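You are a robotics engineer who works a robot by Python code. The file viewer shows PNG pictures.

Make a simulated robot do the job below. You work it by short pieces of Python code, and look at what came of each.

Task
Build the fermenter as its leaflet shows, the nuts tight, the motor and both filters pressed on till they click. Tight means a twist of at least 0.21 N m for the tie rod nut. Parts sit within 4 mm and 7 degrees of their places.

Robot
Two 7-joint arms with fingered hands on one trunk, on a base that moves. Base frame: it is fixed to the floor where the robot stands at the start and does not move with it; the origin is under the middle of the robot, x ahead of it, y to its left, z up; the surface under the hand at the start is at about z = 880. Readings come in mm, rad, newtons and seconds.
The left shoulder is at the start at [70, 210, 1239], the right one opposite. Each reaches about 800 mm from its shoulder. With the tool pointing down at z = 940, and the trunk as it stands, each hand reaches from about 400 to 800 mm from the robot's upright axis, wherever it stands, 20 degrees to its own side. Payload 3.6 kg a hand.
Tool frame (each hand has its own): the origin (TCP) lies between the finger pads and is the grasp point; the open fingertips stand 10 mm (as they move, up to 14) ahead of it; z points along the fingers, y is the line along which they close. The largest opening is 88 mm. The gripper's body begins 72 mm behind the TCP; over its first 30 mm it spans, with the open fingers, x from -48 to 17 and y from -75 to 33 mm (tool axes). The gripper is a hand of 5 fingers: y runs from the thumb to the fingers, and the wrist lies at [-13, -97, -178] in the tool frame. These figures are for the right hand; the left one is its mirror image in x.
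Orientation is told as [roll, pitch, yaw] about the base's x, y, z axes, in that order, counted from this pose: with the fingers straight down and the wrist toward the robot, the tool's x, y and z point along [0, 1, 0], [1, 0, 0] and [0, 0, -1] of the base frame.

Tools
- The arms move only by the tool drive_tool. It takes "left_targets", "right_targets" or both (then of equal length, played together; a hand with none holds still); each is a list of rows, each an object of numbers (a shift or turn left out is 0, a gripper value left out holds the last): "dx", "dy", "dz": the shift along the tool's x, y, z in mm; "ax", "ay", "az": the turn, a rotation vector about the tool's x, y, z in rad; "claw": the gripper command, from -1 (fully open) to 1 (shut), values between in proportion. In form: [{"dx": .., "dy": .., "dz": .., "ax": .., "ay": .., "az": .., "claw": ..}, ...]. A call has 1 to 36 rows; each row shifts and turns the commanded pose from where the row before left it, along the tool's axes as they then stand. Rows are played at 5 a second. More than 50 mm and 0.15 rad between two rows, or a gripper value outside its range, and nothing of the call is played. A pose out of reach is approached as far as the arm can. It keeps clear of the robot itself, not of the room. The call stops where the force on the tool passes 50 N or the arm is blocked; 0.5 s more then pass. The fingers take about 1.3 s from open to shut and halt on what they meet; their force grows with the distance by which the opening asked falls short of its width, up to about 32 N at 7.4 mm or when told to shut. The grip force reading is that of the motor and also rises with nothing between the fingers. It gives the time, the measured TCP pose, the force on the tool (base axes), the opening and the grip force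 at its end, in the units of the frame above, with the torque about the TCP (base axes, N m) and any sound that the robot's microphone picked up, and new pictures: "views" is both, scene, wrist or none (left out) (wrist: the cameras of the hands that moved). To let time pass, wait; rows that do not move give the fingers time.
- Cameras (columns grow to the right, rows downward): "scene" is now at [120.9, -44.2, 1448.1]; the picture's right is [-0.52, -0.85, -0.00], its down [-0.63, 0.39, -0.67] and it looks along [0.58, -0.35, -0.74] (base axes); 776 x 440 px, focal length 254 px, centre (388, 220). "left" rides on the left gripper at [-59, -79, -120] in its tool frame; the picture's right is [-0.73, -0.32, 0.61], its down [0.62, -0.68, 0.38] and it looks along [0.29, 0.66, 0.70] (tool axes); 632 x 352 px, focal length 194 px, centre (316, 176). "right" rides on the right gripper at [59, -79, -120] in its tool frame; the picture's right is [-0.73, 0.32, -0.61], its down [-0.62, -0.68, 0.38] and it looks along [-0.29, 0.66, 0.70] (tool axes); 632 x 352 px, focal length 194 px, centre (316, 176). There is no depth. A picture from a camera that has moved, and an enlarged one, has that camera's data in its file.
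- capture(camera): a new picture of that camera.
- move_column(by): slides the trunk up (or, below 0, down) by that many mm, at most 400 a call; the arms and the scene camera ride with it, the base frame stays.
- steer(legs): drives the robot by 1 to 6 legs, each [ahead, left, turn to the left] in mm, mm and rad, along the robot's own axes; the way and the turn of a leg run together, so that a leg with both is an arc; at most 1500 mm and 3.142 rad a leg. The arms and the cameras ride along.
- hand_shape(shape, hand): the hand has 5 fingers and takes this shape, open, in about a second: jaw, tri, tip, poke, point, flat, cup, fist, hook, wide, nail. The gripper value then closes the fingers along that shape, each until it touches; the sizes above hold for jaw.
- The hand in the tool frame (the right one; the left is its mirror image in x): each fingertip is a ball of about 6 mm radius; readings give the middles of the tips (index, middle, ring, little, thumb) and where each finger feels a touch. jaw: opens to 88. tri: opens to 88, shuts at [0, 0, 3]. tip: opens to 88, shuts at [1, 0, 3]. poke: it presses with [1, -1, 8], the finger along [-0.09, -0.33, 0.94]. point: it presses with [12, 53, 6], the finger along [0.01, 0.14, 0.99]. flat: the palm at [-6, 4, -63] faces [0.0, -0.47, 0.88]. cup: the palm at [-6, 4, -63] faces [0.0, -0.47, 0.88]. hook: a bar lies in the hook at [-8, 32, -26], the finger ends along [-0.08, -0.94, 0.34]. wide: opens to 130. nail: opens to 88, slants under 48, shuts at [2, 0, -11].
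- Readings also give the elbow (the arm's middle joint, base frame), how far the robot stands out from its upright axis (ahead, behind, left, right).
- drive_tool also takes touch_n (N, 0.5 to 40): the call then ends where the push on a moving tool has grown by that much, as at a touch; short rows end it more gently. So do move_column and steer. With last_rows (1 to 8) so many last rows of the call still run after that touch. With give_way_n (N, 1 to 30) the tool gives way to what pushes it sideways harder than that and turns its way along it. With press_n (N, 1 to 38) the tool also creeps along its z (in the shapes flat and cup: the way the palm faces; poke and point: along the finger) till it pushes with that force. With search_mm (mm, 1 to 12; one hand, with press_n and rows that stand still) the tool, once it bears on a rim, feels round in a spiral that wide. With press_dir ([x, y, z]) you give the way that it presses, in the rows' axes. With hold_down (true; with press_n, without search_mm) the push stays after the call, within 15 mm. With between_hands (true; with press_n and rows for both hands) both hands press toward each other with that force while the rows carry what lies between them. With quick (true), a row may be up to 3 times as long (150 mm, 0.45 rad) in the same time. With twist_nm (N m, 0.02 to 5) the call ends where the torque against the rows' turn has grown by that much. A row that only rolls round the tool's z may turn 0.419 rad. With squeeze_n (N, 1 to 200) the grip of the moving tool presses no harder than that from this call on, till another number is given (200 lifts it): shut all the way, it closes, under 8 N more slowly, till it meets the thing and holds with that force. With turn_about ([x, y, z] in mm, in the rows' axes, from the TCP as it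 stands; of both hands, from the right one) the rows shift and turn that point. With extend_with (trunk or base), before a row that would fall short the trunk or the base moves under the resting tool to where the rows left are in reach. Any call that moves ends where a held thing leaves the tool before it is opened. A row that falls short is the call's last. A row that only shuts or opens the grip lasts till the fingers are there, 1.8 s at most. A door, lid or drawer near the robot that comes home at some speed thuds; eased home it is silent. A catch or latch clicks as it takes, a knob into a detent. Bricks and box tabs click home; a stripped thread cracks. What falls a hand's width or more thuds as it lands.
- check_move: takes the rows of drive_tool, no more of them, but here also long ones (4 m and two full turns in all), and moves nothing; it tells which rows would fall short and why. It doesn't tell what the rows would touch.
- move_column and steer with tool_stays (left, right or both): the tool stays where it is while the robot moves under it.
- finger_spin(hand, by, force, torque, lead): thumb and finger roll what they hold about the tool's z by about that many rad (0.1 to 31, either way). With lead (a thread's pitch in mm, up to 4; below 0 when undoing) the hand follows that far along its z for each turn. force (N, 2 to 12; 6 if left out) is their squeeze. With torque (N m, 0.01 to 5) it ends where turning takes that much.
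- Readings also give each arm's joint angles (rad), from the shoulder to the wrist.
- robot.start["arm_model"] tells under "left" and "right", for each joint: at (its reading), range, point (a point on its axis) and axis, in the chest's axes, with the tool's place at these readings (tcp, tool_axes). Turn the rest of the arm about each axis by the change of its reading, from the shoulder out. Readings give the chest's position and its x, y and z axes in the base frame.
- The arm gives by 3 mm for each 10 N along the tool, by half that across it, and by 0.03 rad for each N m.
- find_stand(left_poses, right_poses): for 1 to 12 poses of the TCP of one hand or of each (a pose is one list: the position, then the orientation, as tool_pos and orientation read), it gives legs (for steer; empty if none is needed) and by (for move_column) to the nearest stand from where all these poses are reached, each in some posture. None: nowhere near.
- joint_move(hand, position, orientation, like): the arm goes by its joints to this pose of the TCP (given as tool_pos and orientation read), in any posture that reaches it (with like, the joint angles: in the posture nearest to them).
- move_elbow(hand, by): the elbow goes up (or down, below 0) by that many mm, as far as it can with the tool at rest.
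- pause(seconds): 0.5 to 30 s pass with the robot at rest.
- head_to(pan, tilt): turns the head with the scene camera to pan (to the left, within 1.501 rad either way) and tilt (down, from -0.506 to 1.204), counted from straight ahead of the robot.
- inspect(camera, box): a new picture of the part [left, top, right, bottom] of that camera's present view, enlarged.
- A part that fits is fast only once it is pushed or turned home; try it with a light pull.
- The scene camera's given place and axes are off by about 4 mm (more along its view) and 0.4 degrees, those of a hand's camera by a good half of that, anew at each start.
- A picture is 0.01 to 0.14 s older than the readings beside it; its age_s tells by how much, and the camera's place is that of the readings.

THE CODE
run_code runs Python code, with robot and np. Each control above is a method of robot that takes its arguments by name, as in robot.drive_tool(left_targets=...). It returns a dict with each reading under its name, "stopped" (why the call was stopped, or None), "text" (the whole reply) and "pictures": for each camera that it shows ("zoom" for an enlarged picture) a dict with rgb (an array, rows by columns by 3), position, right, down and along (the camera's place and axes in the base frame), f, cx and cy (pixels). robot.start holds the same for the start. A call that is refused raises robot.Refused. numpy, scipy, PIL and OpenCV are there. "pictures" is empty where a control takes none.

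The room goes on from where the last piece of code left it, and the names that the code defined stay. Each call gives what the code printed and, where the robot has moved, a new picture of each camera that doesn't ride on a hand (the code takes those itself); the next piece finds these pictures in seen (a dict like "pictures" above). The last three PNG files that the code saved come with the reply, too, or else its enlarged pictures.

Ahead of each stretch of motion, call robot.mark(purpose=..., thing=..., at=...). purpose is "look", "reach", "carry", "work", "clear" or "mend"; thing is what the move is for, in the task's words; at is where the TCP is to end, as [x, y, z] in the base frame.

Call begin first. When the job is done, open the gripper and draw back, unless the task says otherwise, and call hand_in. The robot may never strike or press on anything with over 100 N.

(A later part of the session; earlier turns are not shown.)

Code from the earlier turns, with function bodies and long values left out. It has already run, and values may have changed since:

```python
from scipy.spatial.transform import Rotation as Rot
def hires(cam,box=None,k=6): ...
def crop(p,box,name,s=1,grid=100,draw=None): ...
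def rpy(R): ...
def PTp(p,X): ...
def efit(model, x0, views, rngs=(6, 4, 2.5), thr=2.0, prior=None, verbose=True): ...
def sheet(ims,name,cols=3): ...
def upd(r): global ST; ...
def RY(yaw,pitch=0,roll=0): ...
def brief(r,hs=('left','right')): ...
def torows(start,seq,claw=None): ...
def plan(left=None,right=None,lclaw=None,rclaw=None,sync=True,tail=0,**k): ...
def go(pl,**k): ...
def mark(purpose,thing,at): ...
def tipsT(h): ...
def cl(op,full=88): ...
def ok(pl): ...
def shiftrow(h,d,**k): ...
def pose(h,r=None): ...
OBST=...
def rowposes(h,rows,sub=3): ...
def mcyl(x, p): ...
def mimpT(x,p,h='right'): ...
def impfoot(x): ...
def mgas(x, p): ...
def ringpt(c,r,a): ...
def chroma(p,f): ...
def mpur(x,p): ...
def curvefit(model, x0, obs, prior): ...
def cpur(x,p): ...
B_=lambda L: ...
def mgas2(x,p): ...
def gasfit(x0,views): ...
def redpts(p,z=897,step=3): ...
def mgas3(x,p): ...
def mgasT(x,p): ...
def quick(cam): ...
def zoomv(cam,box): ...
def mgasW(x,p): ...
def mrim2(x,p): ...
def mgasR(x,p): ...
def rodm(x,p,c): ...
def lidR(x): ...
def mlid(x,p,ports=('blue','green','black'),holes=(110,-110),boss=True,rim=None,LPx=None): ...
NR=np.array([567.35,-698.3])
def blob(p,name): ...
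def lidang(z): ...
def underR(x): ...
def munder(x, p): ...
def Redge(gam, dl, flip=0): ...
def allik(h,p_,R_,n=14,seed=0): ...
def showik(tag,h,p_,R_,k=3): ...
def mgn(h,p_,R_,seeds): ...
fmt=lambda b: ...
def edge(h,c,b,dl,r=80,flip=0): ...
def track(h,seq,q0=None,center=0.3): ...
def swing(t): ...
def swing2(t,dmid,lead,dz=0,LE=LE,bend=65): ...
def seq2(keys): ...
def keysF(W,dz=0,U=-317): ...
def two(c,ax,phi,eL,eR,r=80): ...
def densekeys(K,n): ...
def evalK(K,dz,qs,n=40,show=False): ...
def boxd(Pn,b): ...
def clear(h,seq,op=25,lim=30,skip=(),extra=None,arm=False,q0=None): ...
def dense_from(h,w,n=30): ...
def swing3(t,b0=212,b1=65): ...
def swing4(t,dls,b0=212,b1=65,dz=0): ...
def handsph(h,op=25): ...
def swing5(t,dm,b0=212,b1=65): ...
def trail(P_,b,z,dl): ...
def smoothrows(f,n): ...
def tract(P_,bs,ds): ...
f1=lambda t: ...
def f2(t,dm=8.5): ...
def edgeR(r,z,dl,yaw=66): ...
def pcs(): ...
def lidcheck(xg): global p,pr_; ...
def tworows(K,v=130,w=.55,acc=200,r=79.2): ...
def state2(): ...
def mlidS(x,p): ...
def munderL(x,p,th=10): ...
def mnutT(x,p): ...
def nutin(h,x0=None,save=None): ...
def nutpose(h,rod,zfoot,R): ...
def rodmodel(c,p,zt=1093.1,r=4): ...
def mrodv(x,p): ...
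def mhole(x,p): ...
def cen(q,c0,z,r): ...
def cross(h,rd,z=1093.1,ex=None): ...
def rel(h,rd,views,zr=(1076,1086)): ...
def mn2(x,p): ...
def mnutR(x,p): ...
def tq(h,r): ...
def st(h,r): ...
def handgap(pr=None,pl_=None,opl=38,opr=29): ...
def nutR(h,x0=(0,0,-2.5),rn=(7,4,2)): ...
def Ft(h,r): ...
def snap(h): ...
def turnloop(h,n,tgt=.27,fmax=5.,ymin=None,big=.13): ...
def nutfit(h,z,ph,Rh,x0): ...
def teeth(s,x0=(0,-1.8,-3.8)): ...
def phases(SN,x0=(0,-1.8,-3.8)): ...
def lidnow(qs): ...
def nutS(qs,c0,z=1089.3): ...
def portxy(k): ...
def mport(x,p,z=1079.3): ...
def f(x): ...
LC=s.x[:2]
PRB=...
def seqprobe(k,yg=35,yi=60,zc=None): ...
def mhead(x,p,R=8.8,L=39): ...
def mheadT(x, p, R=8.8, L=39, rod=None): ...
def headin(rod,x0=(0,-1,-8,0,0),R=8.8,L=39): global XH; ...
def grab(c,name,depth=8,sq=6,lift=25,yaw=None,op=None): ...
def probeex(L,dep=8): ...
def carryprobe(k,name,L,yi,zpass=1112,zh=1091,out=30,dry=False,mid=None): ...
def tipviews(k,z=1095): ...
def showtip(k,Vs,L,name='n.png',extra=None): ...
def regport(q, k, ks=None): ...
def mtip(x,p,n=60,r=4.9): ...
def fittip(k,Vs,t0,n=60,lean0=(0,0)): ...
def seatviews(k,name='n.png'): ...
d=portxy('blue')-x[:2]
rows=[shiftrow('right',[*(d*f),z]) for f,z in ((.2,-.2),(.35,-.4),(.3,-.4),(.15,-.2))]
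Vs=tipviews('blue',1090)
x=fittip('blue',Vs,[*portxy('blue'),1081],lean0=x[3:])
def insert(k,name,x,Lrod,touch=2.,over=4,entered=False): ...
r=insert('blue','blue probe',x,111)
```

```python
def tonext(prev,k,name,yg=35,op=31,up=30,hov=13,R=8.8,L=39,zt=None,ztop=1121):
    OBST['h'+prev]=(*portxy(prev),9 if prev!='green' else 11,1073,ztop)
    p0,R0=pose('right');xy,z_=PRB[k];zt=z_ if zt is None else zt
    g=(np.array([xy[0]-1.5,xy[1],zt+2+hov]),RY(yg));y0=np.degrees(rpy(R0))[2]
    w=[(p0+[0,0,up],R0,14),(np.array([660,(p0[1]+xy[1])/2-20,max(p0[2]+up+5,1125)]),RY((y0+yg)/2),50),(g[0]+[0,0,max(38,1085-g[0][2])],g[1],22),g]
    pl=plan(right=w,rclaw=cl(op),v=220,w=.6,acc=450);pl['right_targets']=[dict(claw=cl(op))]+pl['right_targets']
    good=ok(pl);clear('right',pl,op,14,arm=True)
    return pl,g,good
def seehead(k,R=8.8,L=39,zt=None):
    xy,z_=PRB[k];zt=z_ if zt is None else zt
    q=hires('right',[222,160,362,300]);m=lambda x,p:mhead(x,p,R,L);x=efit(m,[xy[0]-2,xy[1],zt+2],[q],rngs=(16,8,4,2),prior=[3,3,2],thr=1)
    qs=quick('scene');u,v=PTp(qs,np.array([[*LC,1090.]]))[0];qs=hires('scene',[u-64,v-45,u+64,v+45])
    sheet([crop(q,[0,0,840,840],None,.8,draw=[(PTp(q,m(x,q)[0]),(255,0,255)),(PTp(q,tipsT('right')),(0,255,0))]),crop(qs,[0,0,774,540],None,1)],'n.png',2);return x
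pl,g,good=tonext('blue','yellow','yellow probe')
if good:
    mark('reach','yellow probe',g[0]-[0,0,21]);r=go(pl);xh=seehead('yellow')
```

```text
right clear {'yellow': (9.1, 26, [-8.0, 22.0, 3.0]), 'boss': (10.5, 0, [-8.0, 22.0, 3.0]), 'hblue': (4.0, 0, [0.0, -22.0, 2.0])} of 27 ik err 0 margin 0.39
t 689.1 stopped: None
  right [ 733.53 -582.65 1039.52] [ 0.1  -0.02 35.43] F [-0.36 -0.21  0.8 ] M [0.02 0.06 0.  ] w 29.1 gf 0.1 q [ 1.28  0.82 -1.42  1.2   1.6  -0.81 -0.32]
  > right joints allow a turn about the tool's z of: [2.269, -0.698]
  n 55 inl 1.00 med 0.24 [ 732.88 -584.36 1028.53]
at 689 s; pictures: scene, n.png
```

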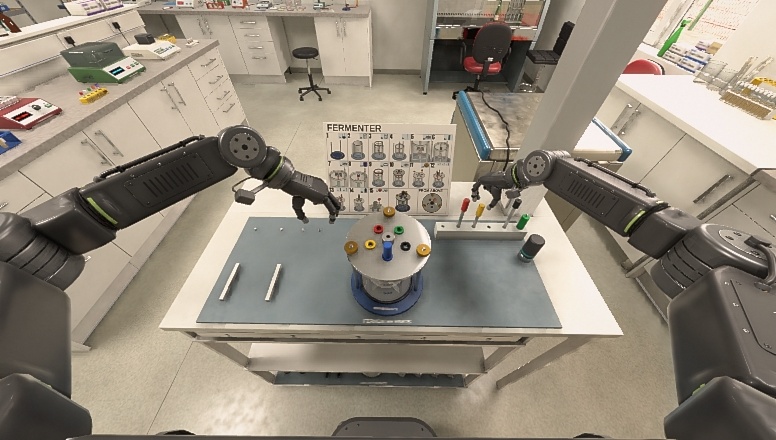

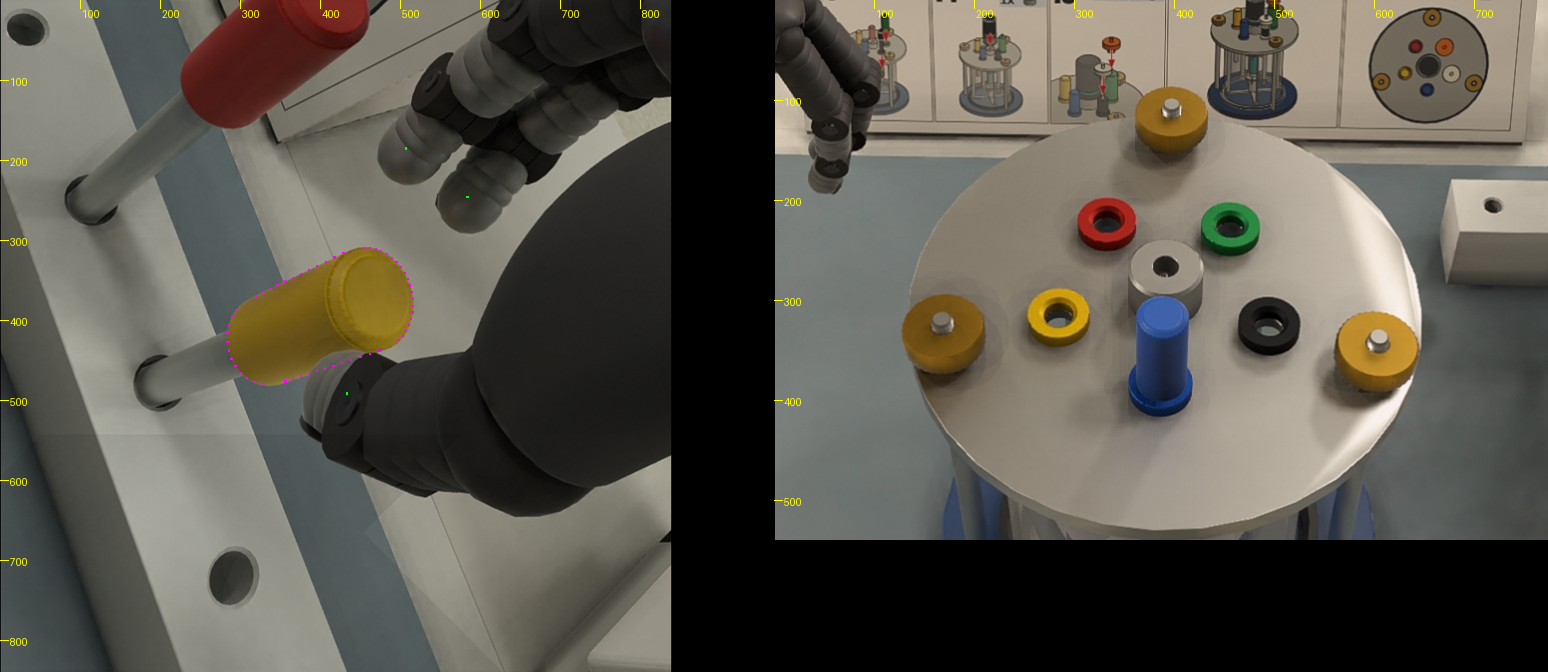

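```python
r=grab([xh[0]+.25,xh[1],xh[2]-.4],'yellow probe')
sheet([headin(70)],'n.png',2)
for yaw in (30,45,60,75,90):
    g=(np.array([*portxy('yellow'),1111.]),RY(yaw));print(yaw,'gap',[round(handgap((g[0]+[0,0,z],g[1]),None,42,30)) for z in (0,40,80)],end=' ');clear('right',[g],30,22,skip=('lid','vessel'))
```

```text
t 690.6 stopped: None
  right [ 734.36 -582.93 1019.7 ] [-0.03 -0.12 35.47] F [ 0.34 -0.11  0.1 ] M [ 0.01 -0.02 -0.01] w 29.1 gf 0.1 q [ 1.24  0.8  -1.41  1.17  1.61 -0.78 -0.36]
  > right joints allow a turn about the tool's z of: [2.269, -0.698]
  tq 0.020 F [0.2 0.2 0.1] w 9.3 gf 5.7 yaw 35.5 [[8.0, 9.4, 3.9], [-8.3, 10.7, 3.4], [-20.6, -5.4, -51.3], [-0.6, -13.8, 2.7]] None
  tq -0.010 F [0.3 0.5 0.8] w 8.8 gf 6.0 yaw 35.5 [[8.0, 9.4, 3.9], [-8.8, 10.2, 3.6], [-21.0, -3.8, -54.9], [-0.6, -13.8, 2.7]] None
  n 83 inl 0.98 med 0.24 [-2.02  0.04 -7.99  0.02  0.02]
 lean deg [1.19 1.05] [[8.0, 9.4, 3.9], [-8.8, 10.2, 3.6], [-0.6, -13.8, 2.7]]
30 gap [33, 39, 53] right clear {'hblue': (6.4, 0, [2.0, -31.0, -20.0])} of 1 
45 gap [29, 32, 48] right clear {'boss': (18.6, 0, [0.0, -21.0, 2.0]), 'nutA': (20.7, 0, [0.0, 21.0, 2.0]), 'hblue': (1.9, 0, [2.0, -31.0, -20.0])} of 1 
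60 gap [26, 25, 41] right clear {'boss': (14.3, 0, [0.0, -21.0, 2.0]), 'nutA': (16.3, 0, [0.0, 21.0, 2.0]), 'hblue': (1.0, 0, [2.0, -31.0, -20.0])} of 1 
75 gap [27, 23, 38] right clear {'rodA': (20.2, 0, [0.0, 21.0, 2.0]), 'boss': (10.9, 0, [0.0, -21.0, 2.0]), 'nutA': (12.6, 0, [0.0, 21.0, 2.0]), 'hblue': (3.9, 0, [2.0, -31.0, -20.0])} of 1 
90 gap [30, 26, 39] right clear {'rodA': (16.8, 0, [0.0, 21.0, 2.0]), 'boss': (8.8, 0, [0.0, -21.0, 2.0]), 'nutA': (10.2, 0, [0.0, 21.0, 2.0]), 'hblue': (9.8, 0, [2.0, -31.0, -20.0])} of 1
at 694 s; pictures: scene, n.png
```

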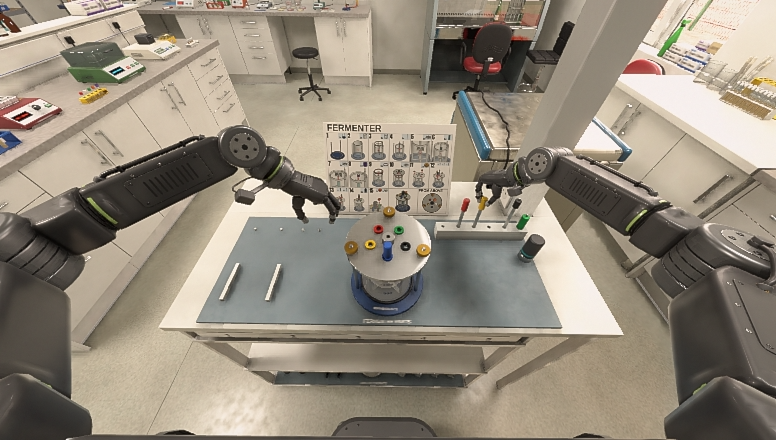

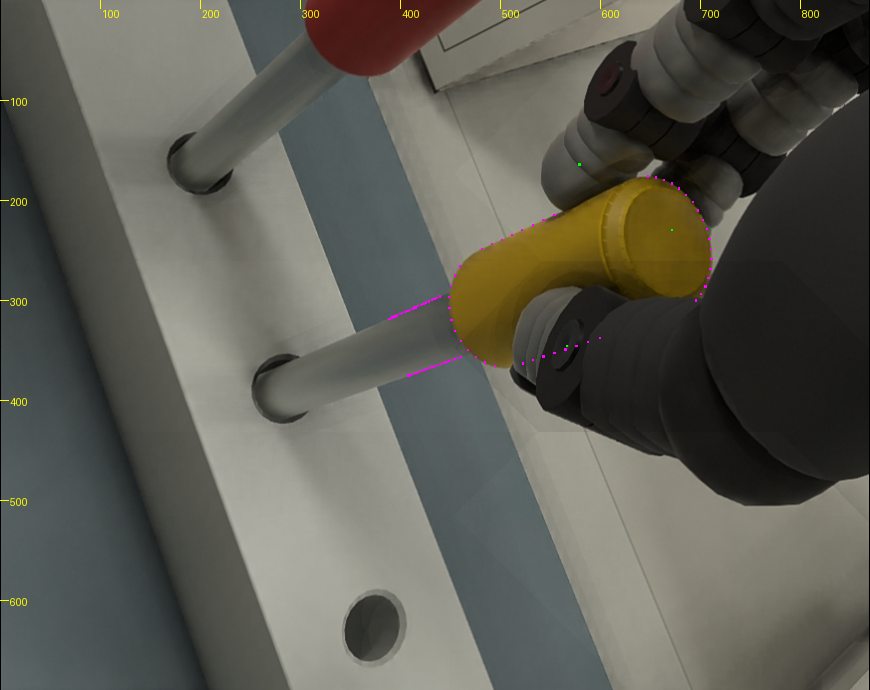

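```python
pl,g,good=carryprobe('yellow','yellow probe',139,85,zpass=1114,zh=1088.5)
if good:
    mark('carry','yellow probe',g[0]);r=go(pl);OBST.pop('yellow')
    im=headin(110,XH);ph,Rh=pose('right');Ri=Rh@Rot.from_rotvec([XH[3],XH[4],0]).as_matrix();t0=ph+Rh@XH[:3]+Ri[:,2]*141;print(t0,-Ri[:2,2])
    Vs=tipviews('yellow',1092);x=fittip('yellow',Vs,t0,lean0=-Ri[:2,2])
```

```text
17
right clear {'lid': (7.9, 34, [0.0, -1.0, 126.0]), 'rack': (-21.1, 0, [0.0, -1.0, 126.0])} of 35 ik err 0 margin 0.31
gap 52
t 698.7 stopped: None
  right [ 553.88 -273.78 1219.13] [ 0.13  0.1  84.57] F [-0.33 -0.3  -0.5 ] M [-0.02 -0.01 -0.01] w 8.3 gf 6.3 q [ 1.58  0.47 -1.36  1.74  1.74 -1.15 -0.2 ]
  > right_touch: [[4.2, 5.0, 3.4], [-5.8, 9.0, 3.5], -, -, [-0.9, -9.1, 3.2]]
  > right joints allow a turn about the tool's z of: [2.443, -0.873]
  n 78 inl 0.96 med 0.26 [-2.45 -0.79 -8.79  0.03  0.01]
 lean deg [1.6  0.31] [[6.6, 7.7, 4.2], [-6.4, 11.1, 4.2], [-0.6, -13.8, 2.7]]
[ 554.78 -278.84 1086.99] [0.01 0.03]
  reg scene [-0.09  0.05] 32
  reg left [0.24 1.9 ] 34
  reg right [1.08 0.41] 30
  n 136 inl 0.96 med 0.25 [ 554.09 -278.64 1087.97    0.02    0.03]
tip - port [ 2.63 -1.87] height 8.666102304565129 lean deg (top toward +w,+u) [0.91 1.68]
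at 699 s; pictures: scene, n.png
```

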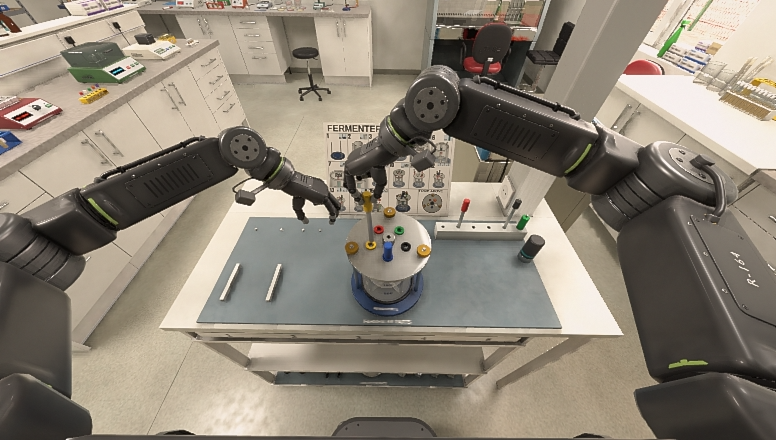

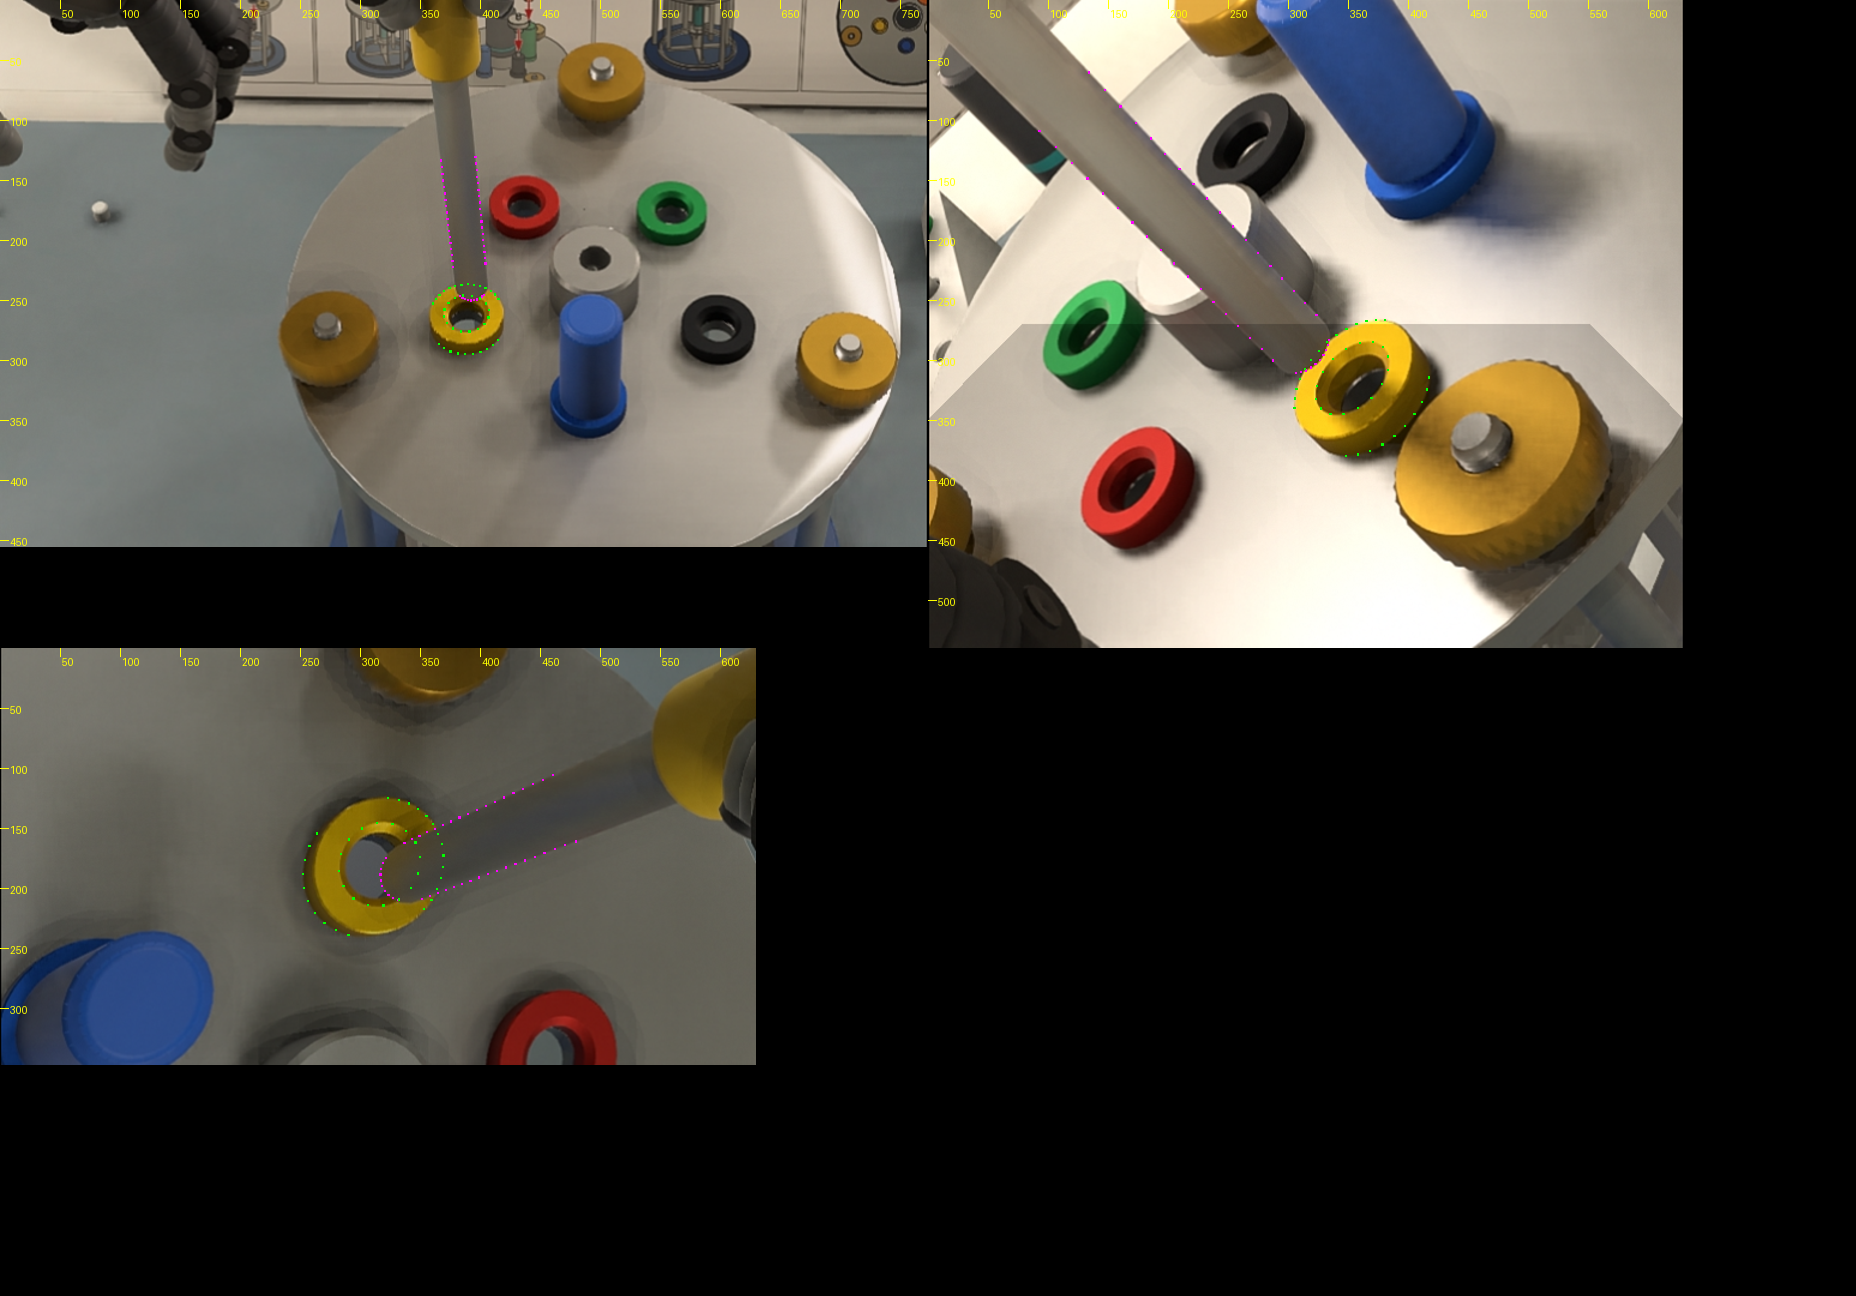

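```python
def approach(k,x,h=2.2):
    d=portxy(k)-x[:2];dz=-(x[2]-1079.3-h)
    rows=[shiftrow('right',[*(d*f),dz*f]) for f in (.12,.26,.3,.22,.1)]
    r=upd(robot.drive_tool(right_targets=rows));st('right',r)
    Vs=tipviews(k,1090);return fittip(k,Vs,[*portxy(k),1079.3+h],lean0=x[3:],n=NR)
NR=60
x=approach('yellow',x)
if np.linalg.norm(x[:2]-portxy('yellow'))<1.3 and x[2]>1079.3:
    r=insert('yellow','yellow probe',x,100);seatviews('yellow','m.png')
```

```text
tq -0.030 F [-0.3  0.3  0.8] w 8.3 gf 6.0 yaw 84.5 [[6.6, 7.7, 4.2], [-6.4, 11.1, 4.2], [-21.1, -3.5, -55.4], [-0.6, -13.8, 2.7]] None
  reg scene [ 0.01 -0.01] 32
  reg left [0.28 1.94] 31
  reg right [0.29 0.13] 28
  n 136 inl 1.00 med 0.25 [ 552.58 -277.1  1082.41    0.02    0.03]
tip - port [ 1.12 -0.33] height 3.113195884834795 lean deg (top toward +w,+u) [0.87 1.75]
t 706.7 stopped: stopped in row 23 (right hand): the force on the tool changed by as much as was asked; the commanded pose now lies on the row's line, as far along as the tool got
  right [ 546.88 -276.41 1110.8 ] [ 0.14  0.11 84.58] F [-0.4  0.3  0.5] M [ 0.05 -0.02 -0.01] w 7.9 gf 5.6 q [ 1.4   0.5  -1.47  1.79  1.57 -0.99 -0.23]
  > right_touch: [[4.0, 3.7, 4.0], [-6.5, 6.7, 4.0], -, -, [-1.3, -9.1, 2.7]]
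  > right joints allow a turn about the tool's z of: [2.618, -1.222]
  > stopped in row 23 (right hand): the force on the tool changed by as much as was asked; the commanded pose now lies on the row's line, as far along as the tool got
rows 23 went 102.80175215257373 expected 103.1131958848348
at 707 s; pictures: scene, n.png, m.png
```

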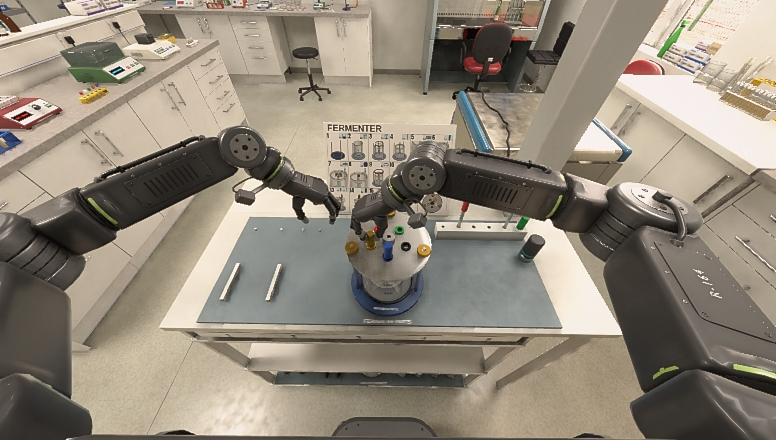

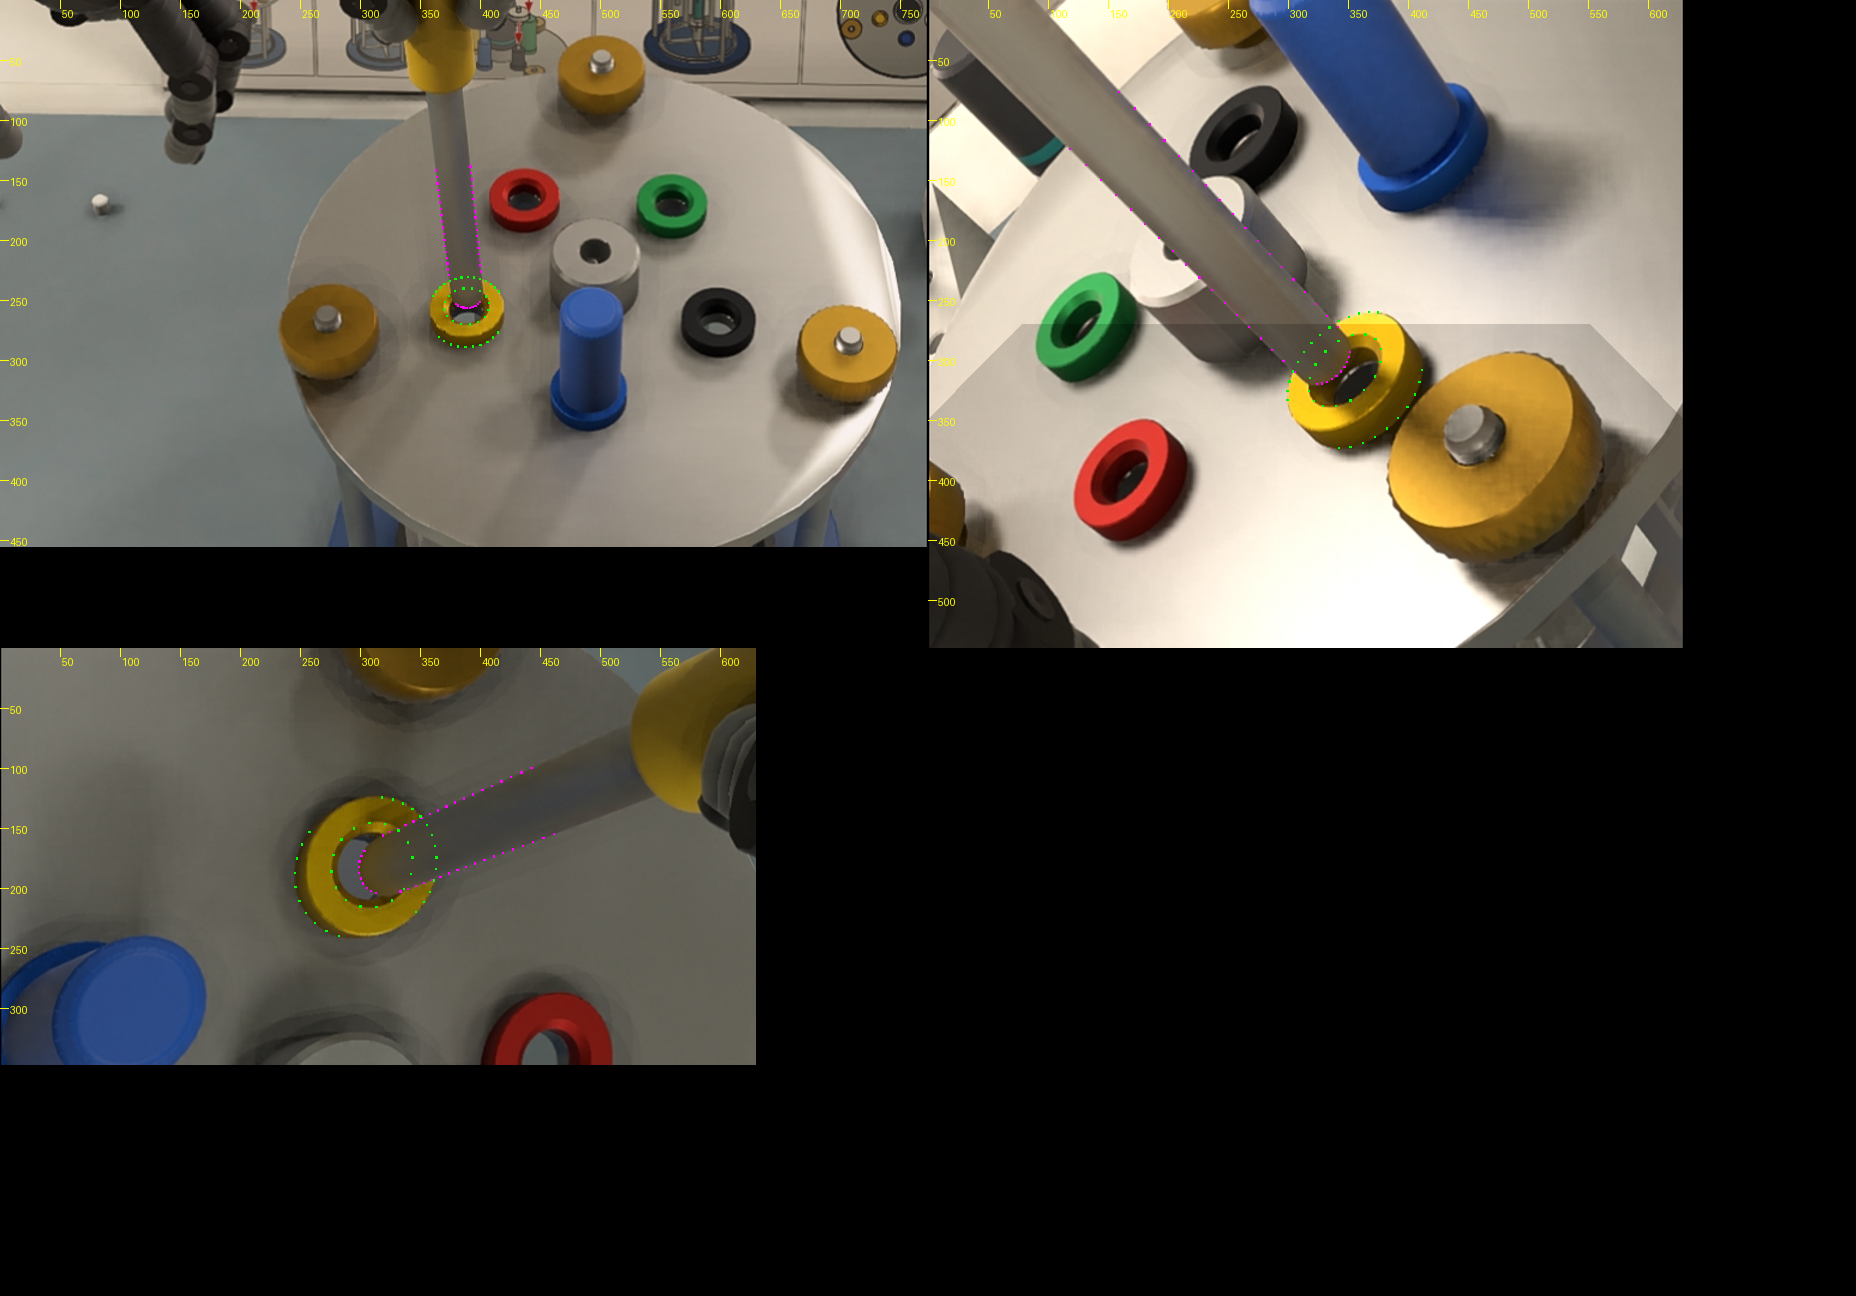

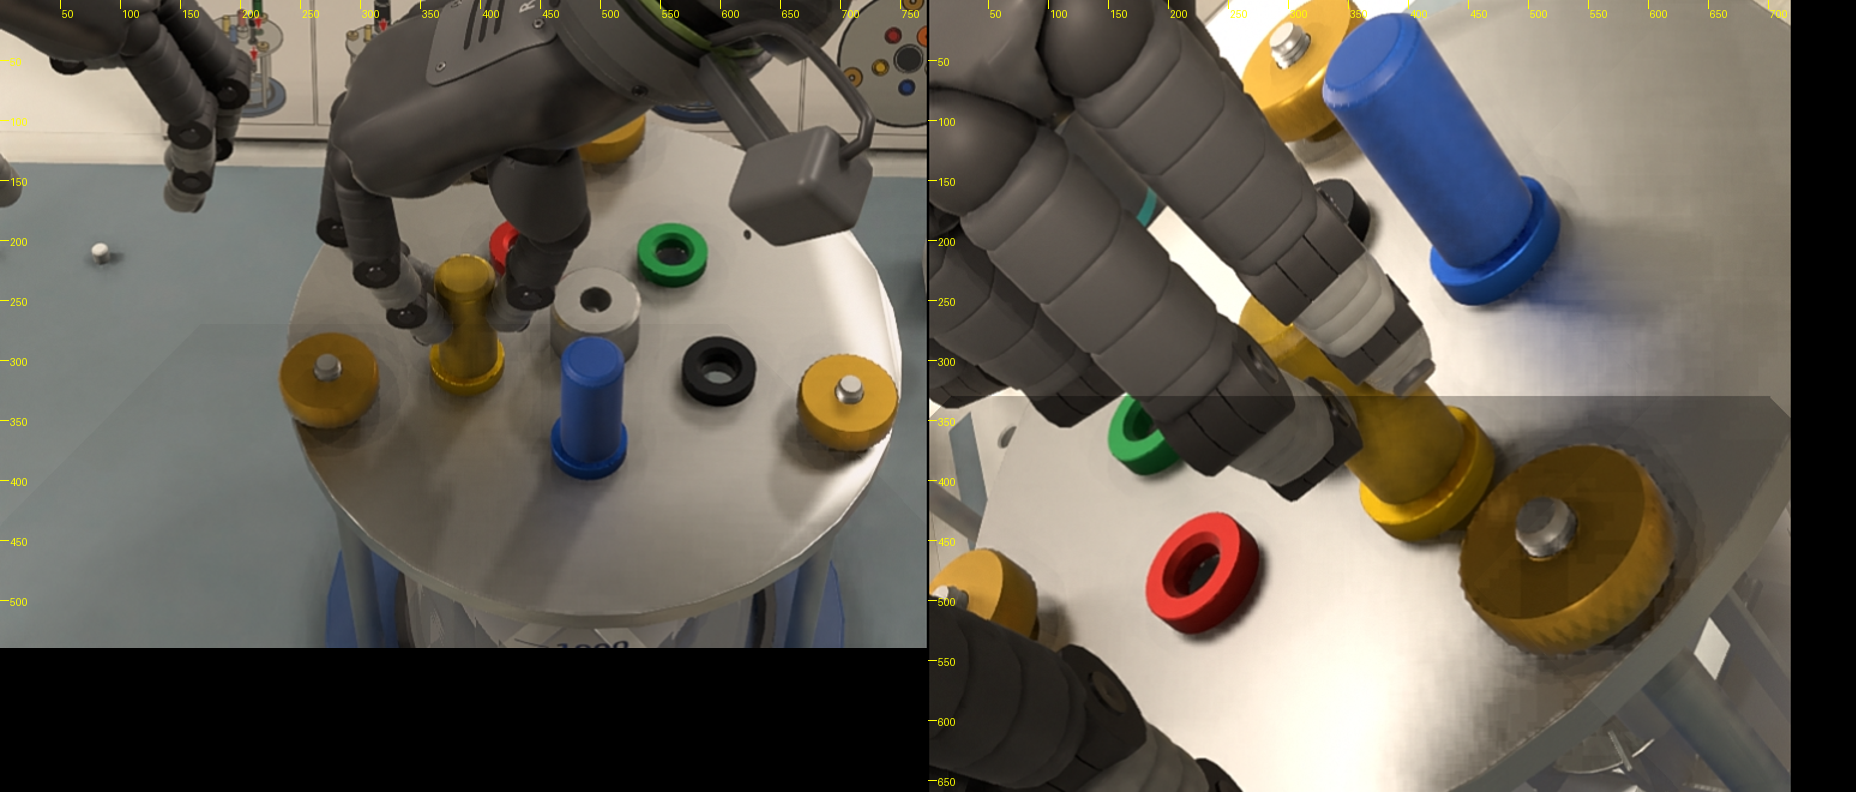

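```python
pl,g,good=tonext('yellow','red','red probe',yg=35,up=34)
for yaw in (30,45,60,75):
    gg=(np.array([*portxy('red'),1111.]),RY(yaw));print(yaw,'gap',[round(handgap((gg[0]+[0,0,z],gg[1]),None,42,30)) for z in (0,40,80)],end=' ');clear('right',[gg],30,22,skip=('lid','vessel'))
if good:
    mark('reach','red probe',g[0]-[0,0,21]);r=go(pl);xh=seehead('red')
```

```text
right clear {'red': (9.0, 26, [-8.0, 22.0, 3.0]), 'boss': (10.9, 0, [0.0, -22.0, 2.0]), 'nutA': (9.1, 2, [0.0, 22.0, 2.0]), 'hblue': (3.8, 2, [2.0, -32.0, -20.0]), 'hyellow': (5.1, 4, [0.0, -22.0, 2.0])} of 27 ik err 0 margin 0.46
30 gap [47, 56, 71] right clear {'boss': (8.2, 0, [0.0, -21.0, 2.0]), 'nutB': (20.9, 0, [-8.0, 21.0, 3.0]), 'hyellow': (15.7, 0, [2.0, -31.0, -20.0])} of 1 
45 gap [39, 50, 66] right clear {'boss': (8.4, 0, [0.0, -21.0, 2.0])} of 1 
60 gap [34, 46, 62] right clear {'boss': (10.0, 0, [0.0, -21.0, 2.0])} of 1 
75 gap [30, 39, 54] right clear {'boss': (12.9, 0, [0.0, -21.0, 2.0])} of 1 
t 711.7 stopped: None
  right [ 734.61 -534.56 1062.8 ] [-0.33  0.03 35.01] F [0.45 0.23 0.2 ] M [ 0.   -0.04  0.02] w 28.6 gf 0.1 q [ 1.33  0.77 -1.44  1.29  1.48 -0.85 -0.12]
  > right joints allow a turn about the tool's z of: [2.094, -0.873]
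  n 54 inl 0.98 med 0.25 [ 733.09 -535.41 1049.03]
at 712 s; pictures: scene, n.png
```

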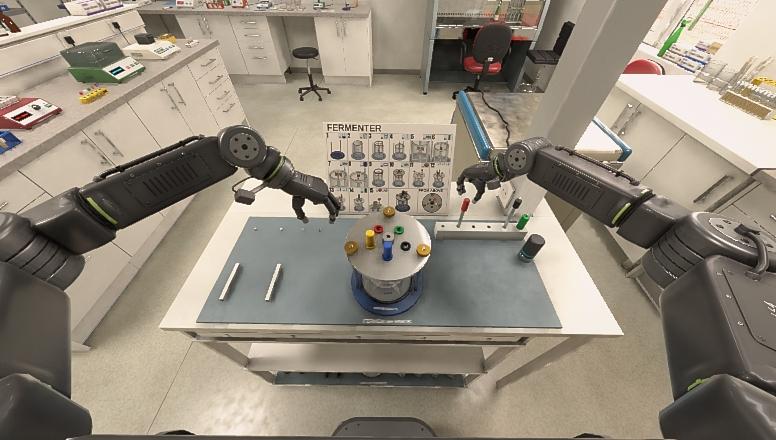

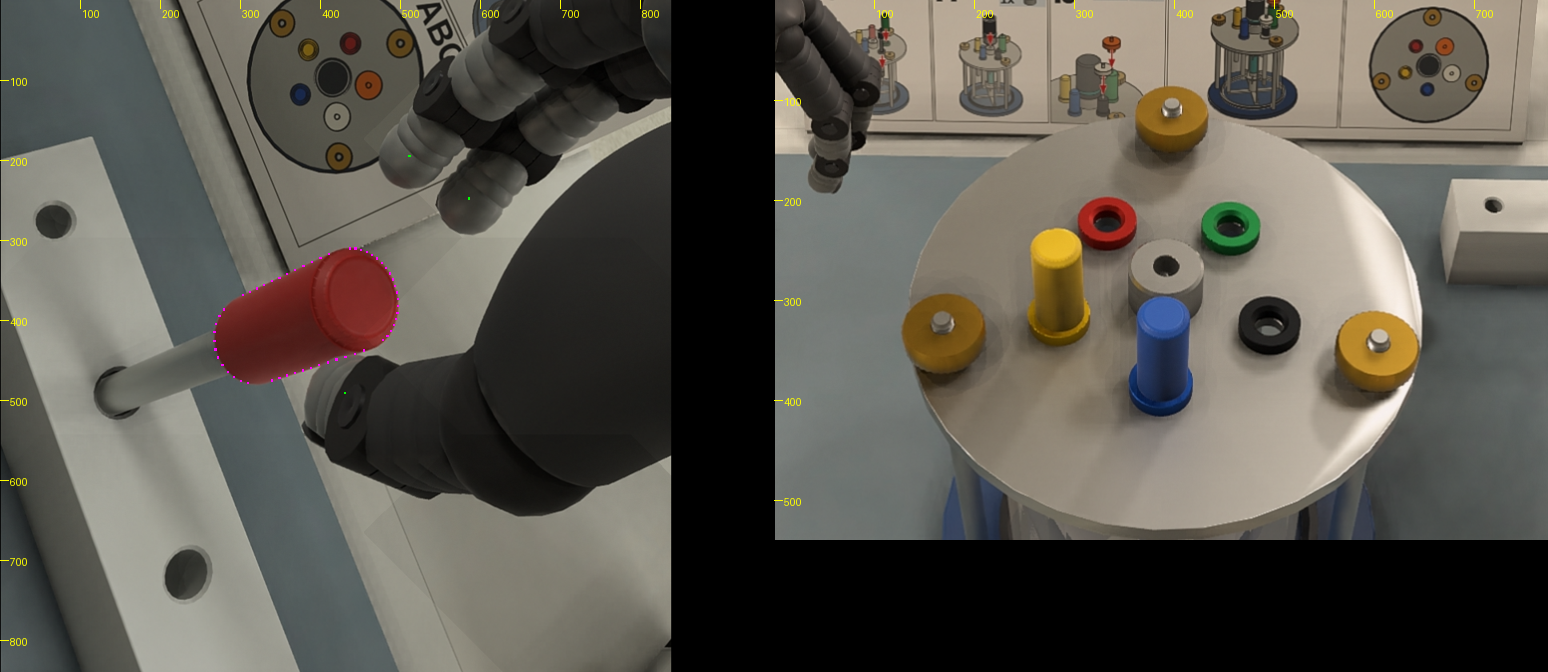

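```python
r=grab([xh[0]+.4,xh[1],xh[2]-.6],'red probe')
im=headin(80);im.save('m.png')
if abs(XH[0])<3 and XH[2]<-5.5 and np.abs(XH[3:]).max()<.06:
    pl,g,good=carryprobe('red','red probe',159,55,zpass=1112,zh=1087.5,mid=(675,-480))
    if good:
        mark('carry','red probe',g[0]);r=go(pl);OBST.pop('red')
        im=headin(120,XH);ph,Rh=pose('right');Ri=Rh@Rot.from_rotvec([XH[3],XH[4],0]).as_matrix();t0=ph+Rh@XH[:3]+Ri[:,2]*161;print(t0,-Ri[:2,2])
        Vs=tipviews('red',1092);x=fittip('red',Vs,t0,lean0=-Ri[:2,2])
```

```text
t 713.2 stopped: None
  right [ 733.81 -535.68 1038.5 ] [ 0.27 -0.05 34.96] F [-0.45 -0.23 -0.5 ] M [0.01 0.04 0.  ] w 28.6 gf 0.0 q [ 1.28  0.76 -1.43  1.26  1.48 -0.81 -0.15]
  > right joints allow a turn about the tool's z of: [2.094, -0.873]
  tq 0.000 F [0.6 0.  0.4] w 11.5 gf 6.0 yaw 35.0 [[7.1, 9.3, 4.0], [-7.1, 11.3, 2.9], [-20.7, -5.8, -50.7], [-0.5, -12.6, 2.1]] None
  tq 0.020 F [-0.6  0.1 -0. ] w 10.3 gf 5.8 yaw 35.1 [[7.5, 10.0, 2.9], [-7.1, 11.3, 2.9], [-21.1, -5.1, -53.7], [0.2, -14.7, 2.5]] None
  n 83 inl 1.00 med 0.23 [  0.3   -2.   -10.61  -0.01  -0.01]
 lean deg [-0.29 -0.49] [[7.5, 10.0, 2.9], [-7.1, 11.3, 2.9], [0.2, -14.7, 2.5]]
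14
right clear {'lid': (7.0, 28, [0.0, -1.0, 143.0]), 'rack': (-20.0, 0, [0.0, -1.0, 143.0])} of 29 ik err 0 margin 0.36
gap 80
t 720.6 stopped: None
  right [ 597.29 -294.77 1237.45] [ 0.22 -0.05 55.  ] F [-0.85  0.07 -0.5 ] M [-0.03 -0.02 -0.02] w 11.0 gf 6.4 q [ 1.66  0.5  -1.4   1.76  1.48 -1.16  0.34]
  > right_touch: [[5.4, 6.6, 2.8], [-5.7, 6.4, 3.3], -, -, [0.3, -8.6, 2.0]]
  > right joints allow a turn about the tool's z of: [1.92, -1.222]
  n 80 inl 1.00 med 0.19 [ -0.25  -1.25 -10.44   0.02   0.01]
 lean deg [1.29 0.35] [[7.5, 10.0, 2.9], [-8.7, 11.0, 4.2], [-0.5, -12.6, 2.1]]
[ 593.5  -297.9  1086.93] [0.02 0.01]
  reg scene [0.19 0.03] 28
  reg left [1.49 1.89] 37
  reg right [ 0.86 -0.31] 21
  n 138 inl 0.97 med 0.26 [ 592.66 -297.57 1086.27    0.04    0.02]
tip - port [-4.16 -4.51] height 6.972793980803999 lean deg (top toward +w,+u) [2.27 0.99]
at 721 s; pictures: scene, m.png, n.png
```

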